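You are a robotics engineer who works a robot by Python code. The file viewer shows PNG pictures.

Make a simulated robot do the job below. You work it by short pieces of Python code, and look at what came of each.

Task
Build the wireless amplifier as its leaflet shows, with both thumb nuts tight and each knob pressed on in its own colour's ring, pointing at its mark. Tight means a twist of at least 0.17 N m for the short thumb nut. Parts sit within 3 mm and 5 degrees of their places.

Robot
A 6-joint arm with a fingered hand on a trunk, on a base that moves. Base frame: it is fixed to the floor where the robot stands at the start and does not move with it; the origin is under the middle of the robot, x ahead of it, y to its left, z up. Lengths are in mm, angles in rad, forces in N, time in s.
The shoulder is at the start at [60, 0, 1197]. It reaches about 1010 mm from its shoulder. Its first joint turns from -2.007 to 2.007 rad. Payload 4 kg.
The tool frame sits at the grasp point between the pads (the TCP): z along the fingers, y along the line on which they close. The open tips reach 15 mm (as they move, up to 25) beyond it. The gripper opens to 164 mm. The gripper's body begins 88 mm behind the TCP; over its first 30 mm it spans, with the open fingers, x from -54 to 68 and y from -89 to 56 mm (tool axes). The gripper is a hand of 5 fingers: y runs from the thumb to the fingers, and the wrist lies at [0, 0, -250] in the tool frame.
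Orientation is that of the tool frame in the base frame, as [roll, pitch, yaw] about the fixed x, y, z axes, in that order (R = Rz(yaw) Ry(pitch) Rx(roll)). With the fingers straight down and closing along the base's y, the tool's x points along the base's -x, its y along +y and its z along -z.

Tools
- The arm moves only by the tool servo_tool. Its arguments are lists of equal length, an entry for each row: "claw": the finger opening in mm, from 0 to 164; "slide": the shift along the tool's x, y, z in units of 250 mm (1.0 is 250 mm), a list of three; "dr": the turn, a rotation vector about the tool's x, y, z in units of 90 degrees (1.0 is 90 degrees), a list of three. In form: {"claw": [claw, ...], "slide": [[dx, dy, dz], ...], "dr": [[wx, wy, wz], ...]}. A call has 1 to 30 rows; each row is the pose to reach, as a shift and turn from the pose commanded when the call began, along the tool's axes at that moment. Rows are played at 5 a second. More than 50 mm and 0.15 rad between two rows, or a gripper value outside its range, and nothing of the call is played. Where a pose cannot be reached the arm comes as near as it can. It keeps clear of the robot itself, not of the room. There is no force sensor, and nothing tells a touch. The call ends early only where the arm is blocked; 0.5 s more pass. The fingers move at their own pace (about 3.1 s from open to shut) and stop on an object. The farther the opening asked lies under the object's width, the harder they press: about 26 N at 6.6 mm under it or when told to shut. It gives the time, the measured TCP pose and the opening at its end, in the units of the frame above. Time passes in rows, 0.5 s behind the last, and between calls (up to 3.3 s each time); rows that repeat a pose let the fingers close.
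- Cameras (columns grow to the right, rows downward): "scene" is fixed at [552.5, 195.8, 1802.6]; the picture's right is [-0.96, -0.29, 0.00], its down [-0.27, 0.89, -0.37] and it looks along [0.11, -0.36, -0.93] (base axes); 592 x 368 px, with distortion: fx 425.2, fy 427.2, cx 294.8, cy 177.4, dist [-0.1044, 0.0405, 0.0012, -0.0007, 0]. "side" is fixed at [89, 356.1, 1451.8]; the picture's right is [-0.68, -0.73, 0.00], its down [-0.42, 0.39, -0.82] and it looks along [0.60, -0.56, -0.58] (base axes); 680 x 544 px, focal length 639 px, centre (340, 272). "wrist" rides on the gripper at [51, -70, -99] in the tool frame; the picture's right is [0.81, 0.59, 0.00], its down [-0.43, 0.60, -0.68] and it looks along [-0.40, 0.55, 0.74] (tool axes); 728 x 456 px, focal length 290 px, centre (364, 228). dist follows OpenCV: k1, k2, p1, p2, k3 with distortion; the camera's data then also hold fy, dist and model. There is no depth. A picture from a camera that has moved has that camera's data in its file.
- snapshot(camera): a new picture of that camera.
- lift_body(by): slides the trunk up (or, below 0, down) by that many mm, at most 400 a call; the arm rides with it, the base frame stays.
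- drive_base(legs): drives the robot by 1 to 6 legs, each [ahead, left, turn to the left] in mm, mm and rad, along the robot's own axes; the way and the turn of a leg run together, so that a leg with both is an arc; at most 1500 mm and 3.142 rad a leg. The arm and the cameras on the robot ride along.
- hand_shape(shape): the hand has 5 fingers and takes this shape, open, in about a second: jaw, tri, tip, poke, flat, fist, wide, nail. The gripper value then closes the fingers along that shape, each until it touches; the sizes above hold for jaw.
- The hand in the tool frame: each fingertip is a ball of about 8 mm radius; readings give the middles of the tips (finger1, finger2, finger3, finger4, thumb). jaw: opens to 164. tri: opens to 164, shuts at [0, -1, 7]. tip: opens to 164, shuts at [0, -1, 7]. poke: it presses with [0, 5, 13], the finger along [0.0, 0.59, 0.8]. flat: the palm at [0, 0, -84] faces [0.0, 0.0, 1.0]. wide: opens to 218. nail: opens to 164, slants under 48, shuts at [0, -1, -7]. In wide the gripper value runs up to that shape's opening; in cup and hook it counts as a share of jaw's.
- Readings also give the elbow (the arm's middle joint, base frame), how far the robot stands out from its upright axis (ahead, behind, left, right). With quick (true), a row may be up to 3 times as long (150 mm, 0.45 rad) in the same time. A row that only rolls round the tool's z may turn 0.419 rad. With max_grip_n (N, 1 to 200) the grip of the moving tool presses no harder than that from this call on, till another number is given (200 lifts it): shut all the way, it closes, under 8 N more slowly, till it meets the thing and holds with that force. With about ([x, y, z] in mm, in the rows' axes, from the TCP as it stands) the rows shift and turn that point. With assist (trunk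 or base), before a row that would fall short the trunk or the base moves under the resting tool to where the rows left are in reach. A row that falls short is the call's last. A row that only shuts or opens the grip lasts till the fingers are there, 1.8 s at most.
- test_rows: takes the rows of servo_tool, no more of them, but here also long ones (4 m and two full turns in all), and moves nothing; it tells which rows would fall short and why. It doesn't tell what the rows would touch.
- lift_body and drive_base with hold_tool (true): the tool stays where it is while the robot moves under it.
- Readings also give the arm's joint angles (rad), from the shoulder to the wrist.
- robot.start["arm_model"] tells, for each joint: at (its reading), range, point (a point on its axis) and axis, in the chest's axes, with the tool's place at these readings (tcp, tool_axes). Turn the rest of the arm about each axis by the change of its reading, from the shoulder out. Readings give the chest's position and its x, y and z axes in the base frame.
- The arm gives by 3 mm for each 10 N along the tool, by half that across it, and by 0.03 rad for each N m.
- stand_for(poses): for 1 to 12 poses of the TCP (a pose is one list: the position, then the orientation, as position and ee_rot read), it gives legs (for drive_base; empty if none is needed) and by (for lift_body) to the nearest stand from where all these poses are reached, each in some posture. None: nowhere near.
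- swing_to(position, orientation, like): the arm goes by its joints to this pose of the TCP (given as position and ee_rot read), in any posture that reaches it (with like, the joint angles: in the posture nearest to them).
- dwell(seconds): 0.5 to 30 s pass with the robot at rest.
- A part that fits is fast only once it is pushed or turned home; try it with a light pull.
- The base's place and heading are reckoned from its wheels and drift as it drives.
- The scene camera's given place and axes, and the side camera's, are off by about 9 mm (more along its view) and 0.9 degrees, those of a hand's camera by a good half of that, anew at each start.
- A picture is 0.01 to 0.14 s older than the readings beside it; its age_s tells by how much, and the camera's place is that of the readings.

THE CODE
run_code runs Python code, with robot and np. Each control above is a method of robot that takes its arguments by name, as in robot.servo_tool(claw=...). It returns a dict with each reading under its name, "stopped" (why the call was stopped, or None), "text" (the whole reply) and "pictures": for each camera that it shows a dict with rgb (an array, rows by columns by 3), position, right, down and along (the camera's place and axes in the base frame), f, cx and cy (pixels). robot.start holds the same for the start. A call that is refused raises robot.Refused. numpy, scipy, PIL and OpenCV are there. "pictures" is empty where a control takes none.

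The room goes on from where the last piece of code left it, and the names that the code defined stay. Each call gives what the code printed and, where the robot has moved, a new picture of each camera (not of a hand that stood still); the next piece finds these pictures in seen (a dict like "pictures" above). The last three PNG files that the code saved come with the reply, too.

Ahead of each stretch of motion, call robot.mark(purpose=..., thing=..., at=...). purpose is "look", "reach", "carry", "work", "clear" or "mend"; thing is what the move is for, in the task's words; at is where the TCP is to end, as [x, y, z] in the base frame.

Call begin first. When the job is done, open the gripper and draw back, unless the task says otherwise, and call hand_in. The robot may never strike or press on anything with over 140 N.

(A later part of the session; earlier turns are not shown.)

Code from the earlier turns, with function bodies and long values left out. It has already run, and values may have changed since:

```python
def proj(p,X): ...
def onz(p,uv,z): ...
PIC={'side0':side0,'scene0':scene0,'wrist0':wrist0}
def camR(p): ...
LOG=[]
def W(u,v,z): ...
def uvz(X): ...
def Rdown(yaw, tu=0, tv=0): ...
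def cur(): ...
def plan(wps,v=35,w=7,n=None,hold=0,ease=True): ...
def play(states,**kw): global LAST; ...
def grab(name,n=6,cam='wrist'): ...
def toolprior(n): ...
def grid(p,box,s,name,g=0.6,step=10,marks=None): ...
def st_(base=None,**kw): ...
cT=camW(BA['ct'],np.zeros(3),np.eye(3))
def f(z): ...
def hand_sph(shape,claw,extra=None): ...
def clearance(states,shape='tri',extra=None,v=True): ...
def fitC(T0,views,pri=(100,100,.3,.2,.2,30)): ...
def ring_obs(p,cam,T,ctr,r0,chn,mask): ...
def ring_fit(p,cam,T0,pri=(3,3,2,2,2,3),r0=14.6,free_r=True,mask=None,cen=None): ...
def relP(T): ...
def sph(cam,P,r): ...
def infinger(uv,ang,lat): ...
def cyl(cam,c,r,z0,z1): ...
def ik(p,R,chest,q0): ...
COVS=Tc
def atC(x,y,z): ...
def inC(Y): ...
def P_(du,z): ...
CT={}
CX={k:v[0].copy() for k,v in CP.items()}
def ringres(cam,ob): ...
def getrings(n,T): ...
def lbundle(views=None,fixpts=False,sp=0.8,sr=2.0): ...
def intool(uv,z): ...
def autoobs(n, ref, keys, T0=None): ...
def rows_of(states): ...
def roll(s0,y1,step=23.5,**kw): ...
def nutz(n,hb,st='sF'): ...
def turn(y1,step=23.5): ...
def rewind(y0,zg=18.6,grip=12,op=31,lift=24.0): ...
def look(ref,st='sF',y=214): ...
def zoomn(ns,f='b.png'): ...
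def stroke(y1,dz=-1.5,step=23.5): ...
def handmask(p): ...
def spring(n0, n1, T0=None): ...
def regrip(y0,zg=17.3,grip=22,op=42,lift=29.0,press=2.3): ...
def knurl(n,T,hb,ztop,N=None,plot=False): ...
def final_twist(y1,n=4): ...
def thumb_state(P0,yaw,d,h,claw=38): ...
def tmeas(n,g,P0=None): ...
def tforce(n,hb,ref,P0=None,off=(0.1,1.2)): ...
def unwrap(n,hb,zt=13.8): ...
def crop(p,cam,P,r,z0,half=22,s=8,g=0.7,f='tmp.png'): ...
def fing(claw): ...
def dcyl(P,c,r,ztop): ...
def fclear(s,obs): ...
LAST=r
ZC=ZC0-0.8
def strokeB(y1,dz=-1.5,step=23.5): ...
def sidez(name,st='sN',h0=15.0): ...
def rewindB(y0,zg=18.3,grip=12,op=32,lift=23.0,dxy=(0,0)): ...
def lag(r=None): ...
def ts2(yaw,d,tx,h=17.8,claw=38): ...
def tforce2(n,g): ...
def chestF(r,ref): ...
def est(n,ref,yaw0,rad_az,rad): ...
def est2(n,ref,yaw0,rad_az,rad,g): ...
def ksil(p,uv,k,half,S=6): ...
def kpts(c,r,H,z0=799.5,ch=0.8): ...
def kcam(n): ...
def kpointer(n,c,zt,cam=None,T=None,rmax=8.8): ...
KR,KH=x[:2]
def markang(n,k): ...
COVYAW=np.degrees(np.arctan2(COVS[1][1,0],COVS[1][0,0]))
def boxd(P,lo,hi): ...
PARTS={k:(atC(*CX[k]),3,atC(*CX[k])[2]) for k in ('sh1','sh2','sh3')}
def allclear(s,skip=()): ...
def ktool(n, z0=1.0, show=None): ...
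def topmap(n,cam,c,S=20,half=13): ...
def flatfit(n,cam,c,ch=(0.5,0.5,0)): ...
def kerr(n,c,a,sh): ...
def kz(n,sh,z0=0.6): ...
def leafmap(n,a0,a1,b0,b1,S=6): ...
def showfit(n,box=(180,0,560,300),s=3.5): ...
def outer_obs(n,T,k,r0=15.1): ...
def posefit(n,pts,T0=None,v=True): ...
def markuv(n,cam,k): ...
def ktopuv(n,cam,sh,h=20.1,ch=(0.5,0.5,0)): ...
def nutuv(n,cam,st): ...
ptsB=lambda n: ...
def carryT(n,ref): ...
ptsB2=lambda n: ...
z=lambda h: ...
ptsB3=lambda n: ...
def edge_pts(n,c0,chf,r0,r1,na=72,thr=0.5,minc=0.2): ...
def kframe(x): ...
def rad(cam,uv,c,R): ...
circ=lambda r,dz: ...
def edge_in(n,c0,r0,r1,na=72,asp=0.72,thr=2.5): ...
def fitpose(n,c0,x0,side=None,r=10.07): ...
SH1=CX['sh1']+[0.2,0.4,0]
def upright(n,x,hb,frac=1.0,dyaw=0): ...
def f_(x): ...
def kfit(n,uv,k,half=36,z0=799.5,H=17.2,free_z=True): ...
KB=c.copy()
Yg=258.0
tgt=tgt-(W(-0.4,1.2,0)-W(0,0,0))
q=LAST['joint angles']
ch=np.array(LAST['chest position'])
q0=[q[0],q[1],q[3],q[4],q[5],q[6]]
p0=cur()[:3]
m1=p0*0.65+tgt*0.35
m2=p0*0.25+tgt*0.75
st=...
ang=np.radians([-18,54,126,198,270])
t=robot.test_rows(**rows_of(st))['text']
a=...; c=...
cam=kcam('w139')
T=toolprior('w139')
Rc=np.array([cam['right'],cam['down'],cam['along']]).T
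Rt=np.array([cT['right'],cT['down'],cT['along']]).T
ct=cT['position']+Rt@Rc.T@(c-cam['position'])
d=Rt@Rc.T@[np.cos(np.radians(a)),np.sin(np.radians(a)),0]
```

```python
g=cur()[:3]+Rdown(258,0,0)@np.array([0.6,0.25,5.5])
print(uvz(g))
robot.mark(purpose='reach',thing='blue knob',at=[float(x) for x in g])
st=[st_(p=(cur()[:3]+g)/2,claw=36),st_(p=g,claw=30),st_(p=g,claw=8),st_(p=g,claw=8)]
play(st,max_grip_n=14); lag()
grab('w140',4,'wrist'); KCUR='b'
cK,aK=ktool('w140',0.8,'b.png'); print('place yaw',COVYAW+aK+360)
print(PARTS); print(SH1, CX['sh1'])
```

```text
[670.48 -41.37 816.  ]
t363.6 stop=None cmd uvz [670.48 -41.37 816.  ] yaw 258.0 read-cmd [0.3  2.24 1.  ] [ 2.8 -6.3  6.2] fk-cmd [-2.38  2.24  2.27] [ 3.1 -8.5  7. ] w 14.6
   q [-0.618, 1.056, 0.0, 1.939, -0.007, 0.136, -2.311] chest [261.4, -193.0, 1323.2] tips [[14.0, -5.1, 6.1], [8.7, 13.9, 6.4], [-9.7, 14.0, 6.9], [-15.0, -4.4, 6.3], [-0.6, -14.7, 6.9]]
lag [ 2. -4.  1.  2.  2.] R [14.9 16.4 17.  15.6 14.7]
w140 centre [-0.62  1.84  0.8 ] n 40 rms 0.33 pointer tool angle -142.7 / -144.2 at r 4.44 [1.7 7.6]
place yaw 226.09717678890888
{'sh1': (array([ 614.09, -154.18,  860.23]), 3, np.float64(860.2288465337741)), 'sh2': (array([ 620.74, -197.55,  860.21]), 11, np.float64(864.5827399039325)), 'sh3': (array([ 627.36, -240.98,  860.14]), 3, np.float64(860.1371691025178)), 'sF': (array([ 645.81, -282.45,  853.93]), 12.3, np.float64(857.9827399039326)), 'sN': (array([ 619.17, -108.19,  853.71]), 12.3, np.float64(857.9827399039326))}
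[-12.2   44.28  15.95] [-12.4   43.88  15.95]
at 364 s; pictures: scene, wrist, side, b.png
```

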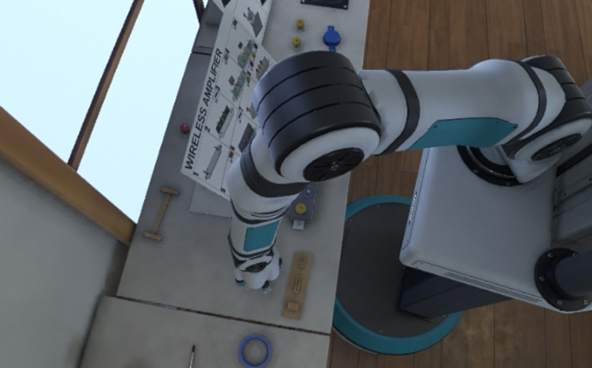

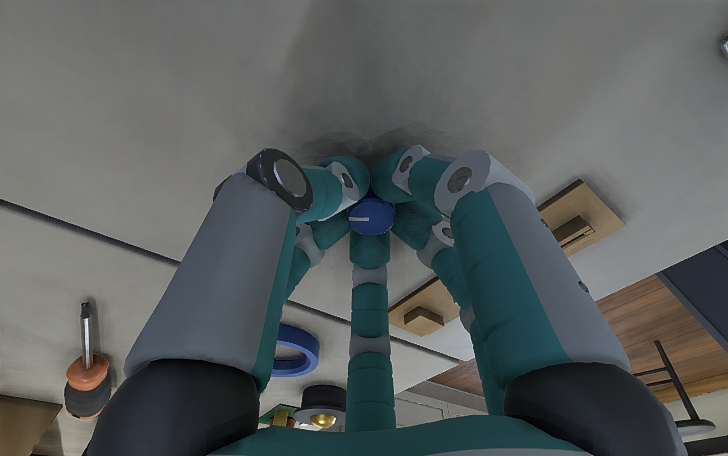

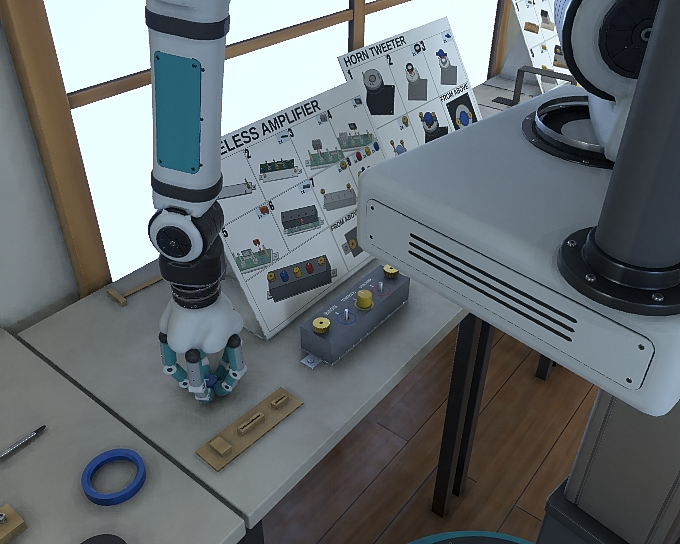

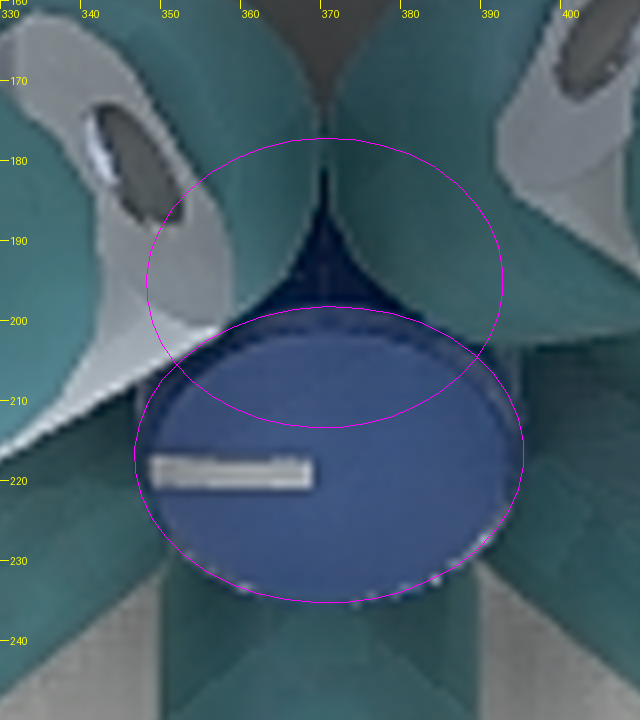

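```python
Yp=226.1
off=W(0,1.5,0)-W(0,0,0)
hv=atC(SH1[0],SH1[1],39)-Rdown(Yp,0,0)@np.r_[cK[:2],0]-off; hv[2]=ZC+39
print(uvz(hv))
wps=[dict(p=W(669,-42,836),yaw=257),dict(p=W(640,-70,880),yaw=248),dict(p=W(602,-150,896),yaw=235),dict(p=hv+[0,0,7]+(W(1,14,0)-W(0,0,0)),yaw=227),dict(p=hv,yaw=Yp)]
st=plan(wps,v=32,w=7); clearance(st,'jaw'); print([allclear(s) for s in st])
t=robot.test_rows(**rows_of(st))['text']; print(t[:100])
if t.startswith('every') and clearance(st,'jaw',v=False)>5:
    robot.mark(purpose='carry',thing='blue knob',at=[float(x) for x in hv])
    play(st); lag()
    grab('w141',4,'wrist'); cK,aK=ktool('w141',0.8,'b.png')
    posefit('w141',ptsB2('w141')); e,az=kerr('w141',cK,aK,'sh1'); showfit('w141')
```

```text
[ 587.5  -241.07  883.18]
(670,-41,826|257|15) (666,-43,844|256|19) (651,-56,868|251|32) (636,-75,882|246|56) (621,-99,889|242|58) (608,-127,894|238|67) (600,-155,895|234|80) (595,-185,894|230|89) (590,-214,892|228|92) (587,-232,888|226|94) (587,-241,883|226|92)
[('leaf', 66.5), ('leaf', 71.6), ('leaf', 74.5), ('leaf', 70.3), ('sN', 59.0), ('sN', 41.0), ('sN', 24.0), ('sN', 19.7), ('sN', 16.9), ('sh1', 11.2), ('sh1', 6.9)]
every row is in reach
fingertips at the last pose, as now bent (base frame): [[608.0, -170.0, 877.0]
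t366.3 stop=None cmd uvz [ 587.5  -241.07  883.18] yaw 226.1 read-cmd [-0.95  2.11  0.32] [-1.7 -7.5  2. ] fk-cmd [-1.57  1.72  0.23] [-0.  -7.9  1.8] w 14.1
   q [-0.131, 0.803, 0.0, 2.405, -0.002, -0.075, -2.241] chest [262.3, -194.8, 1322.3] tips [[14.7, -3.9, 7.5], [8.7, 13.9, 6.4], [-9.7, 14.0, 6.9], [-15.2, -4.6, 6.4], [-0.6, -14.7, 6.9]]
lag [-3. -4.  1.  1.  2.] R [15.2 16.4 17.  15.9 14.7]
w141 centre [-0.61  1.77  0.8 ] n 41 rms 0.16 pointer tool angle -139.6 / -141.0 at r 4.78 [1.8 7.7]
w141 30 [-0.19  0.52  9.99] mad 0.06
w141 26 [-0.05 -0.03 10.41] mad 0.13
w141 33 [-0.16  0.   10.42] mad 0.07
w141 true-cmd [0.02 0.67 0.5 ] tcp [-11.56  41.61  39.41] +- [0.12 0.13 0.29] {'cov_b': 12, 'cov_y': 33} r 15.06 [[-0.3, 0.1], [-0.2, 0.1]]
w141 knob - shaft [ 0.32 -0.52] top h 38.60 pointer off -3.02
at 366 s; pictures: scene, wrist, side, b.png, a.png
```

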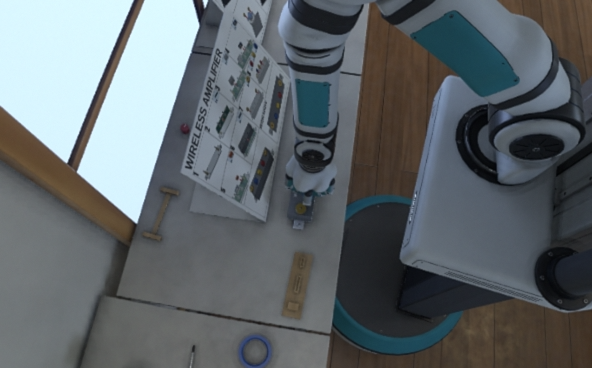

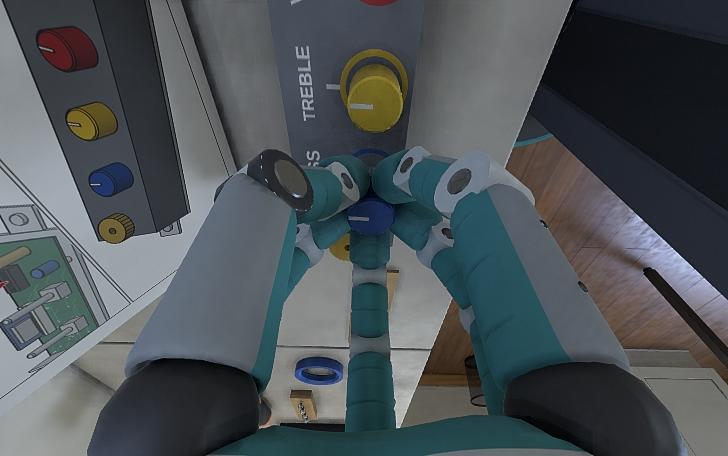

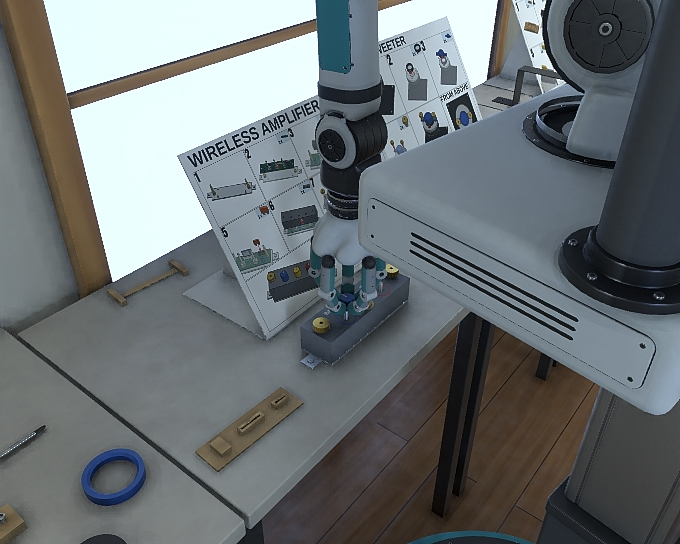

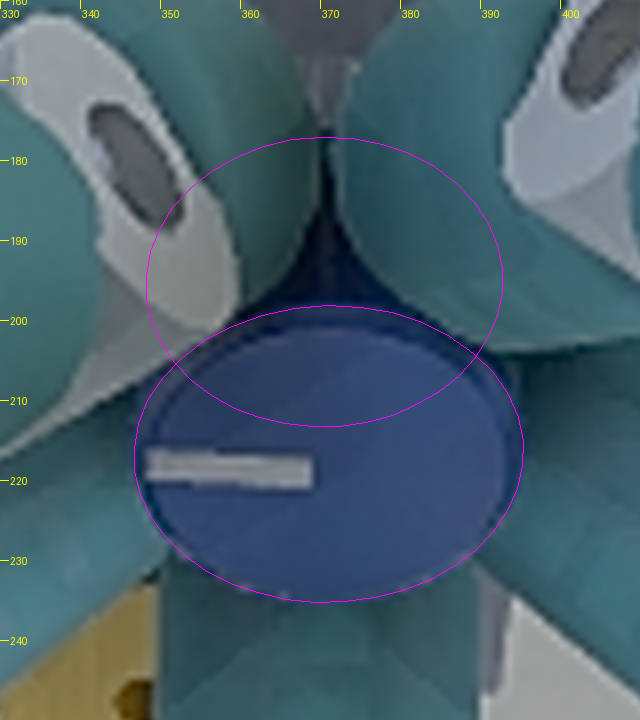

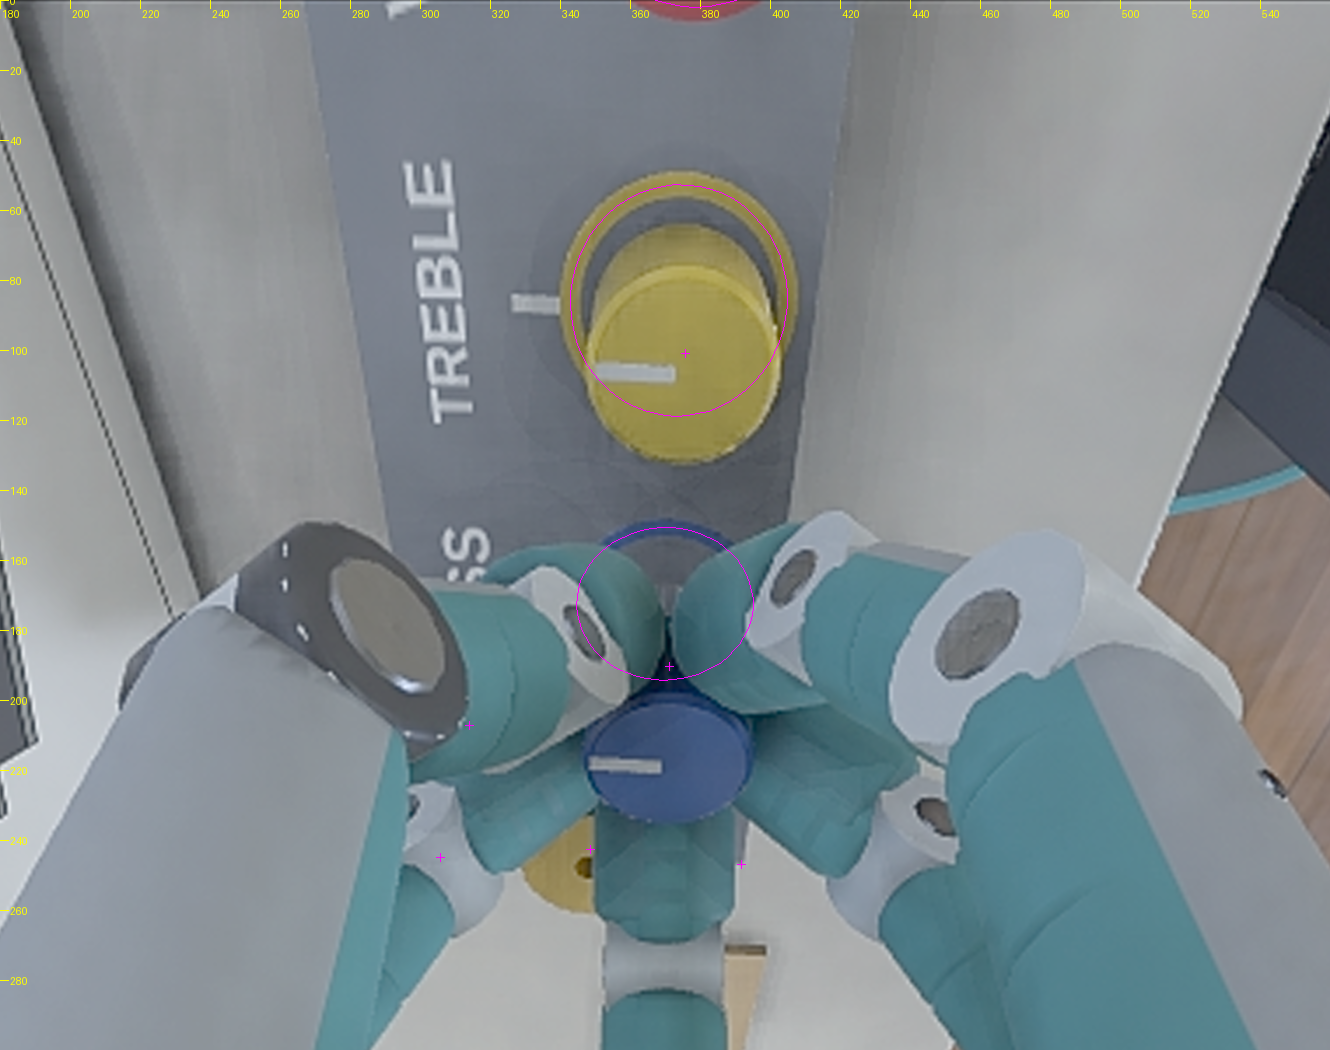

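```python
dC=np.r_[np.array([0.2,0.4])-e,0]; p1=cur()[:3]+COVS[1]@dC; Y1=cur()[3]-az
pA=p1.copy(); pA[2]=ZC+37; pB=p1.copy(); pB[2]=ZC+34; pC=p1.copy(); pC[2]=ZC+31; pD=p1.copy(); pD[2]=ZC+28
robot.mark(purpose='carry',thing='blue knob',at=[float(x) for x in pD])
play([st_(p=p,yaw=Y1) for p in (pA,pB,pC,pD)]); lag()
grab('w142',4,'wrist'); cK,aK=ktool('w142',0.8,'b.png')
posefit('w142',ptsB2('w142')); e,az=kerr('w142',cK,aK,'sh1'); kz('w142','sh1',0.8); showfit('w142')
```

```text
t367.5 stop=None cmd uvz [ 587.37 -240.16  872.18] yaw 229.1 read-cmd [-1.58  1.51  0.02] [-0.7 -5.4  1.3] fk-cmd [-0.14  1.29  0.26] [-0.7 -9.   1.2] w 14.0
   q [-0.133, 0.841, 0.0, 2.384, 0.007, -0.093, -2.3] chest [262.2, -194.7, 1322.3] tips [[14.7, -3.9, 7.5], [8.7, 13.9, 6.4], [-9.7, 14.0, 6.9], [-15.2, -4.6, 6.4], [-0.6, -14.7, 6.9]]
lag [-3. -4.  1.  1.  2.] R [15.2 16.4 17.  15.9 14.7]
w142 centre [-0.67  1.87  0.8 ] n 41 rms 0.17 pointer tool angle -139.0 / -140.0 at r 4.70 [1.8 7.7]
w142 25 [-0.5   0.61  9.99] mad 0.04
w142 54 [ 0.14  0.01 10.02] mad 0.06
w142 61 [ 0.26 -0.07 10.05] mad 0.07
w142 true-cmd [0.39 0.3  0.05] tcp [-11.32  42.15  27.96] +- [0.11 0.1  0.34] {'cov_y': 33, 'cov_r': 6} r 15.04 [[0.7, 0.4], [-0.2, -0.2]]
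w142 knob - shaft [0.46 0.1 ] top h 27.15 pointer off -0.64
w142 centre [-0.67  1.87  0.8 ] n 41 rms 0.17 pointer tool angle -139.0 / -140.0 at r 4.70 [1.8 7.7]
top h on axis 27.25 side miss [0.4  0.04]
w142 knob - shaft [0.46 0.1 ] top h 27.15 pointer off -0.64
at 367 s; pictures: scene, wrist, side, b.png, a.png
```

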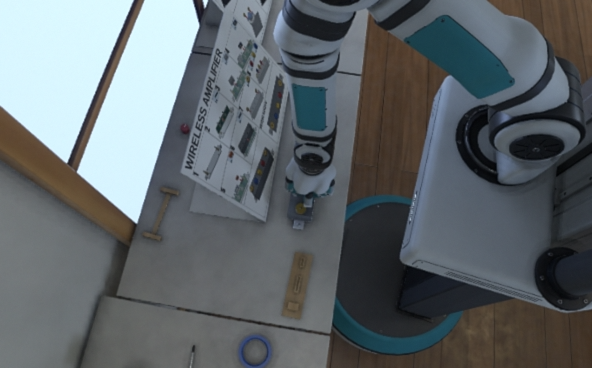

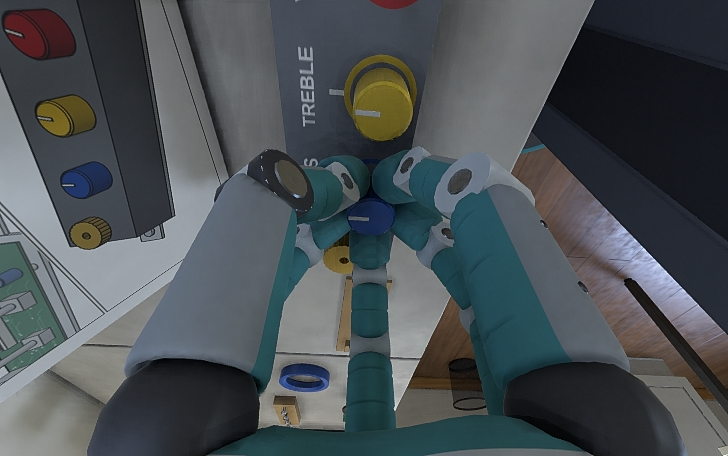

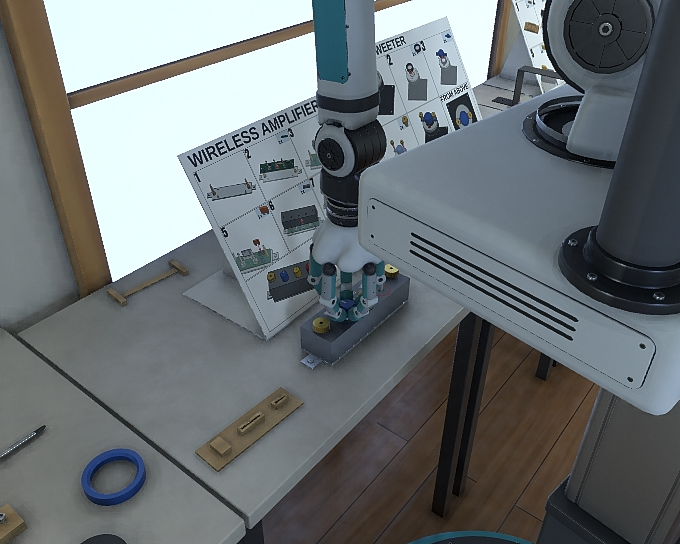

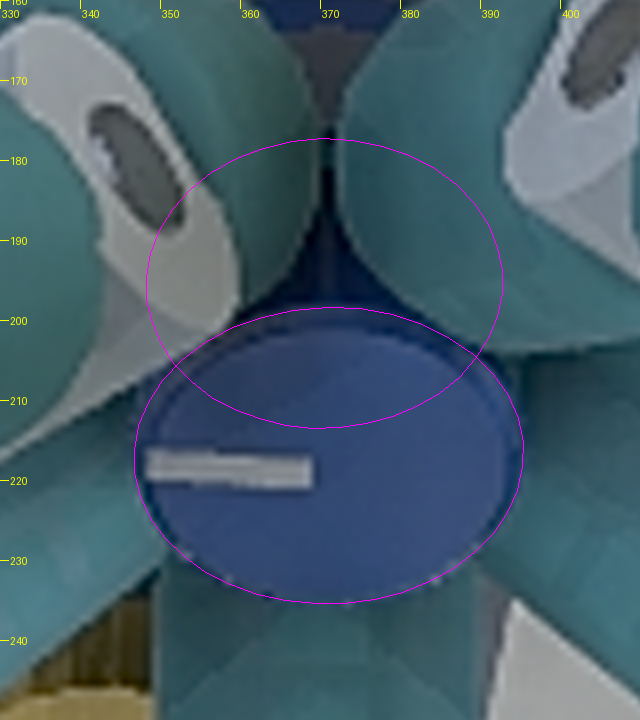

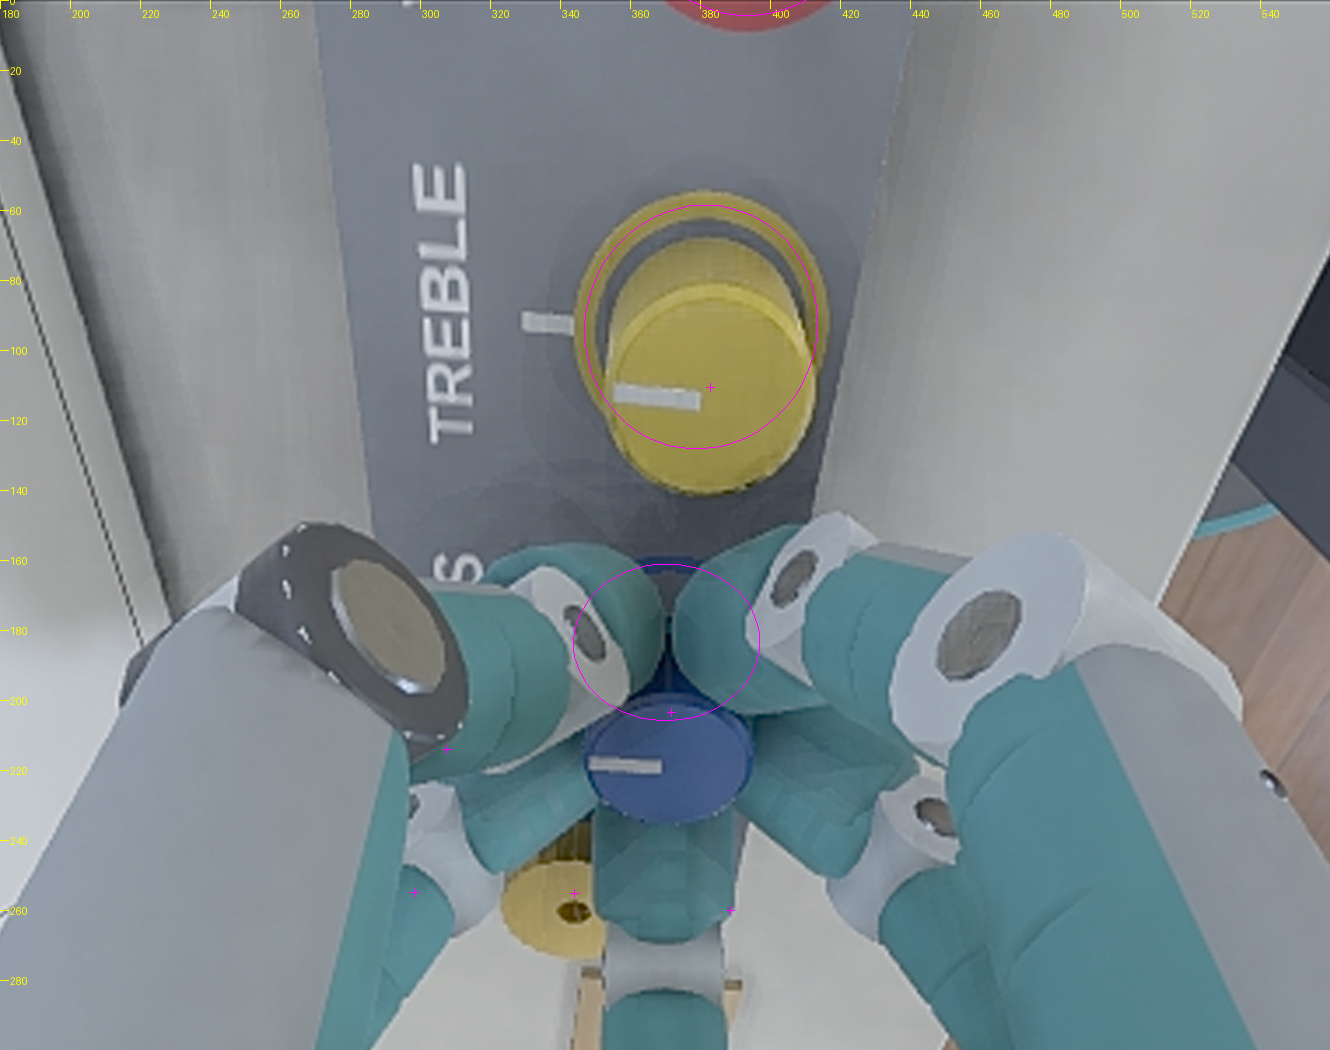

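```python
p1=cur()[:3]+COVS[1]@np.array([-0.1,0.1,0]); Y1=cur()[3]+0.7
ps=[np.r_[p1[:2],ZC+h] for h in (25.5,23,20.5,18,16,14.5)]
robot.mark(purpose='work',thing='blue knob',at=[float(x) for x in ps[-1]])
play([st_(p=p,yaw=Y1) for p in ps]); lag()
grab('w143',4,'wrist'); cK,aK=ktool('w143',0.8,'b.png')
posefit('w143',ptsB2('w143')); kz('w143','sh1',0.8); showfit('w143')
```

```text
t368.9 stop=None cmd uvz [ 587.26 -240.06  858.68] yaw 229.8 read-cmd [-2.5   2.06  5.12] [-2.2 -4.2  4.1] fk-cmd [-0.96  2.07  6.52] [-2.5 -5.9  1.1] w 14.0
   q [-0.134, 0.873, 0.0, 2.368, 0.019, -0.105, -2.323] chest [261.9, -193.8, 1324.2] tips [[14.1, -3.5, 6.0], [8.7, 12.7, 5.9], [-8.6, 14.5, 6.9], [-14.0, -4.5, 6.0], [-0.1, -14.2, 7.0]]
lag [-4. -2.  5.  0.  0.] R [14.5 15.4 16.9 14.7 14.2]
w143 centre [-1.27  2.77  0.8 ] n 41 rms 0.15 pointer tool angle -143.3 / -138.6 at r 4.79 [1.8 7.8]
w143 37 [-0.69  0.41  9.95] mad 0.08
w143 54 [-0.12  0.09  9.98] mad 0.04
w143 54 [ 0.09 -0.01 10.  ] mad 0.04
w143 true-cmd [0.07 0.61 4.95] tcp [-11.74  42.58  19.36] +- [0.1  0.09 0.32] {'cov_y': 32, 'cov_r': 7} r 15.04 [[0.3, 0.1], [-0.2, -0.0]]
w143 centre [-1.27  2.77  0.8 ] n 41 rms 0.15 pointer tool angle -143.3 / -138.6 at r 4.79 [1.8 7.8]
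top h on axis 20.41 side miss [-0.01 -0.  ]
w143 knob - shaft [-0.15  1.58] top h 18.55 pointer off 4.47
at 369 s; pictures: scene, wrist, side, b.png, a.png
```

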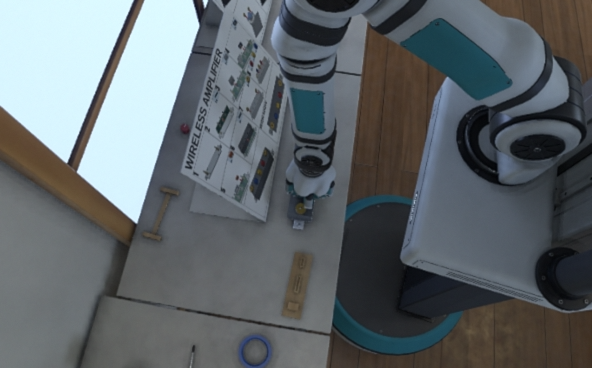

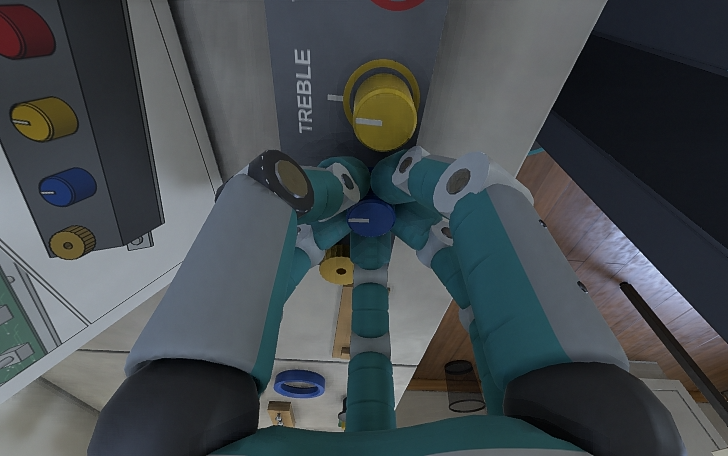

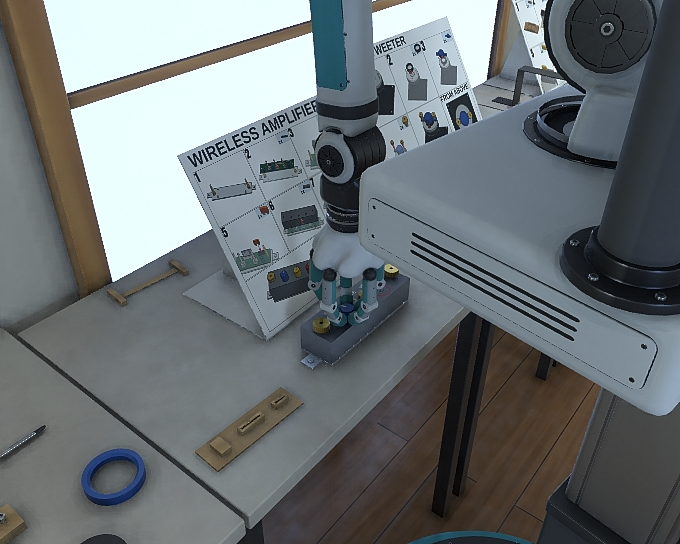

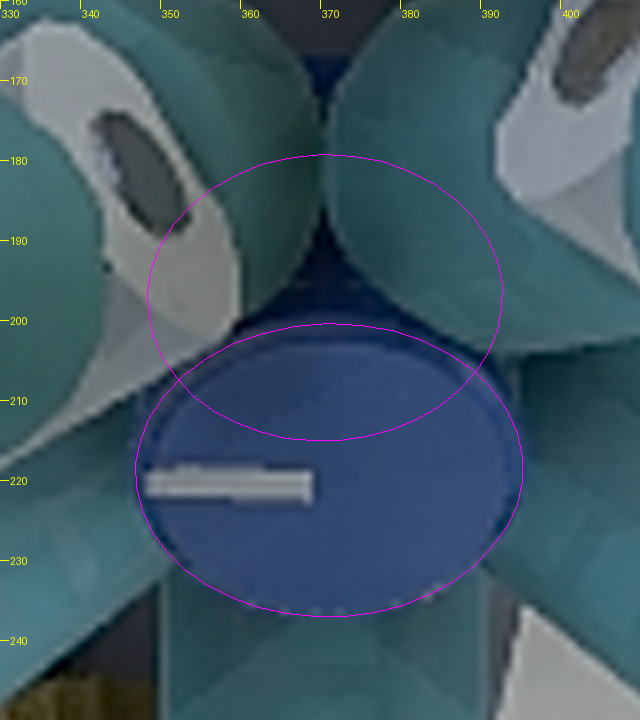

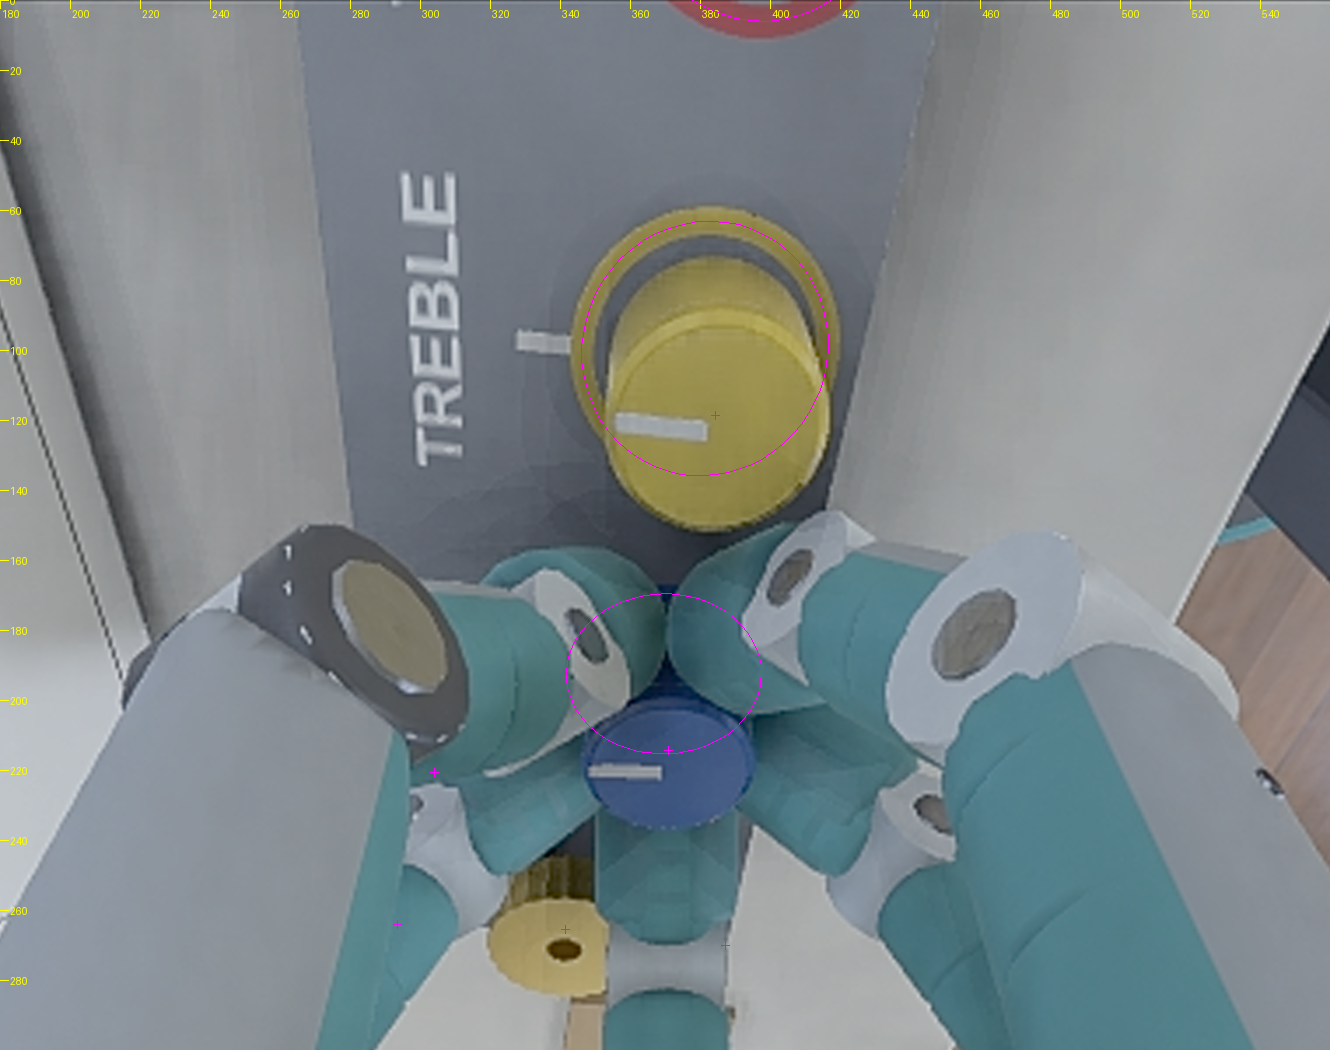

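```python
def colfit(n,box,show=True):
    p=PIC[n]['rgb'].astype(float); x0,y0,x1,y1=box
    t=p[y0:y1,x0:x1]; lin=(t/255)**2.2
    out=[]
    for g in (t[...,0],lin[...,0]):
        bg=(g[0]+g[-1])/2; w=np.clip(g-bg,0,None); ys=(w*(np.arange(y0,y1)+0.5)[:,None]).sum(0)/w.sum(0)
        out.append((ys,w.sum(0)/w.max()))
    if show: print(n,out[0][0].round(2),out[0][1].round(2))
    return out
def angC(n,uv0,uv1,h,tool=False):
    cam=kcam(n); z=atC(0,0,h)[2]
    A=inC(onz(cam,np.array(uv0),z)); B=inC(onz(cam,np.array(uv1),z)); d=A-B
    return np.degrees(np.arctan2(d[1],d[0]))
grab('w143b',12,'wrist'); CT['w143b']=CT['w143']
for n,h,box in (('w141',38.6,(350,213,368,225)),('w142',27.2,(350,213,368,225)),('w143',20.2,(350,215,368,226)),('w143b',20.2,(350,215,368,226))):
    o=colfit(n,box); xs=np.arange(box[0],box[2])+0.5
    for ys,_ in o:
        k=np.polyfit(xs,ys,1); print('  slope %.4f'%k[0],'angle in cover %.2f'%angC(n,(xs[0],np.polyval(k,xs[0])),(xs[-1],np.polyval(k,xs[-1])),h))
np.set_printoptions(linewidth=200)
print(PIC['w143b']['rgb'][216:225,346:371,0].round(0).astype(int))
```

```text
w141 [218.25 218.45 218.5  218.48 218.64 218.64 218.6  218.79 218.79 218.79 218.93 218.85 219.   218.99 219.1  219.17 219.17 219.19] [3.23 2.76 2.96 2.92 3.35 3.34 3.46 3.16 3.21 3.16 3.41 3.28 3.41 3.18 3.01 3.3  3.22 3.16]
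  slope 0.0513 angle in cover -1.97
  slope 0.0524 angle in cover -2.05
w142 [218.23 218.37 218.4  218.38 218.61 218.59 218.57 218.75 218.78 218.92 218.91 218.96 219.03 219.22 219.18 219.24 219.22 219.27] [2.98 2.6  2.77 2.83 3.17 3.15 3.29 2.99 3.06 3.26 3.39 3.3  3.21 3.32 3.26 3.23 3.15 3.16]
  slope 0.0633 angle in cover 0.09
  slope 0.0625 angle in cover 0.15
w143 [220.19 220.51 220.25 220.26 220.23 220.42 220.44 220.43 220.38 220.56 220.52 220.52 220.51 220.69 220.71 220.69 220.73 220.71] [2.57 2.57 3.1  3.01 3.13 2.9  3.   3.03 3.03 3.19 3.29 3.33 3.48 3.08 3.06 3.01 3.02 3.06]
  slope 0.0295 angle in cover 3.31
  slope 0.0122 angle in cover 4.62
w143b [220.19 220.52 220.25 220.24 220.22 220.42 220.39 220.43 220.39 220.54 220.51 220.52 220.49 220.67 220.69 220.68 220.73 220.7 ] [2.58 2.6  3.16 3.06 3.15 2.93 3.03 3.12 3.04 3.21 3.34 3.38 3.49 3.12 3.05 3.04 3.1  3.05]
  slope 0.0288 angle in cover 3.37
  slope 0.0118 angle in cover 4.66
[[ 18  17  12  17  28  23  23  22  22  22  19  19  23  22  23  23  22  24  23  22  22  22  22  22  22]
 [ 19  13  12  21  24  20  21  18  19  17  21  21  20  21  20  21  21  21  23  23  23  22  23  22  23]
 [ 19  17   3  38  36  36  68  67  74  49  51  51  50  51  52  52  53  22  22  22  22  22  25  19  23]
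 [ 21  15  65  99  95  86  94  92  92  93  96  97  96  96  99 100 107 107 108 108 108 108 116  22  22]
 [ 22  10  58  94  87  90  90  89  90  90  90  91  91  92  95  95  95  95  93  94  95  94  96  19  23]
 [ 25  10  68  95  88 104 104 102 103 103 103 104 101 100 101 103 102 102 103 102 103 102 104  19  23]
 [ 33   9  11  20  23  23  23  23  23  23  23  24  22  50  48  49  47  46  46  45  45  45  80  22  25]
 [ 35  25   8  15  24  25  24  24  24  24  24  24  23  22  22  22  22  22  21  22  21  20  25  23  25]
 [ 35  40   7   8  24  24  24  24  25  25  25  25  24  25  24  24  24  24  24  24  27  25  25  25  26]]
at 369 s; pictures: none, as the robot has not moved
```

```python
p1=cur()[:3]; Y1=cur()[3]
ps=[np.r_[p1[:2],ZC+h] for h in (17,19.5,21,22)]
robot.mark(purpose='work',thing='blue knob',at=[float(x) for x in ps[-1]])
play([st_(p=p,yaw=Y1-d) for p,d in zip(ps,(0.5,1.5,2.5,3.3))]); lag()
grab('w144',6,'wrist'); cK,aK=ktool('w144',0.8,'b.png')
posefit('w144',ptsB3('w144')); kz('w144','sh1',0.8); showfit('w144')
def pointerC(n,box,h):
    o=colfit(n,box); xs=np.arange(box[0],box[2])+0.5; ys=o[0][0]
    k=np.polyfit(xs,ys,1); a=angC(n,(xs[0],np.polyval(k,xs[0])),(xs[-1],np.polyval(k,xs[-1])),h); print('  slope %.4f'%k[0],'angle in cover %.2f'%a); return a
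pointerC('w144',(350,214,368,226),22)
for n in ('w143','w144'):
    cam=kcam(n); uv=ktopuv(n,cam,'sh2'); o=inC(cam['position']); d=inC(onz(cam,uv,860))-o; t=((CX['sh2'][:2]-o[:2])@d[:2])/(d[:2]@d[:2]); print(n,'yellow top',(o+d*t).round(2))
```

```text
t370.2 stop=None cmd uvz [ 587.26 -240.06  866.18] yaw 226.5 read-cmd [-0.36  3.57  0.42] [-0.3 -3.3  6.7] fk-cmd [-0.21  1.79  0.1 ] [ 1.1 -5.7  6.5] w 13.9
   q [-0.134, 0.86, 0.0, 2.374, -0.016, -0.099, -2.236] chest [262.6, -194.9, 1321.7] tips [[13.6, -4.8, 6.2], [9.5, 12.9, 6.8], [-9.2, 14.5, 6.9], [-15.3, -4.1, 5.5], [-0.3, -14.7, 7.3]]
lag [1. 0. 4. 3. 1.] R [14.4 16.  17.2 15.8 14.7]
w144 centre [-0.55  1.8   0.8 ] n 40 rms 0.15 pointer tool angle -144.4 / -145.2 at r 4.78 [1.6 7.6]
w144 true-cmd [ 0.38  0.69 -0.01] tcp [-11.42  42.65  21.89] +- [0.11 0.1  0.34] {'cov_y': 32, 'cov_r': 5} r 15.04 [[-0.2, -0.1], [2.5, 0.4]]
w144 centre [-0.55  1.8   0.8 ] n 40 rms 0.15 pointer tool angle -144.4 / -145.2 at r 4.78 [1.6 7.6]
top h on axis 21.67 side miss [0.34 0.02]
w144 knob - shaft [0.36 0.52] top h 21.09 pointer off 2.54
w144 [219.26 219.47 219.45 219.45 219.44 219.44 219.42 219.47 219.45 219.46 219.36 219.36 219.32 219.36 219.34 219.35 219.31 219.29] [3.94 2.72 2.67 2.87 2.93 3.01 3.02 3.09 3.12 3.18 3.06 3.08 3.06 3.17 3.06 3.07 2.95 3.03]
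  slope -0.0066 angle in cover 2.94
w143 55 [ 0.1  -0.01 10.  ] mad 0.03
w143 yellow top [-12.35   0.03  20.  ]
w144 53 [ 0.06  0.34 10.16] mad 0.04
w144 yellow top [-12.28   0.03  20.84]
at 370 s; pictures: scene, wrist, side, b.png, a.png
```

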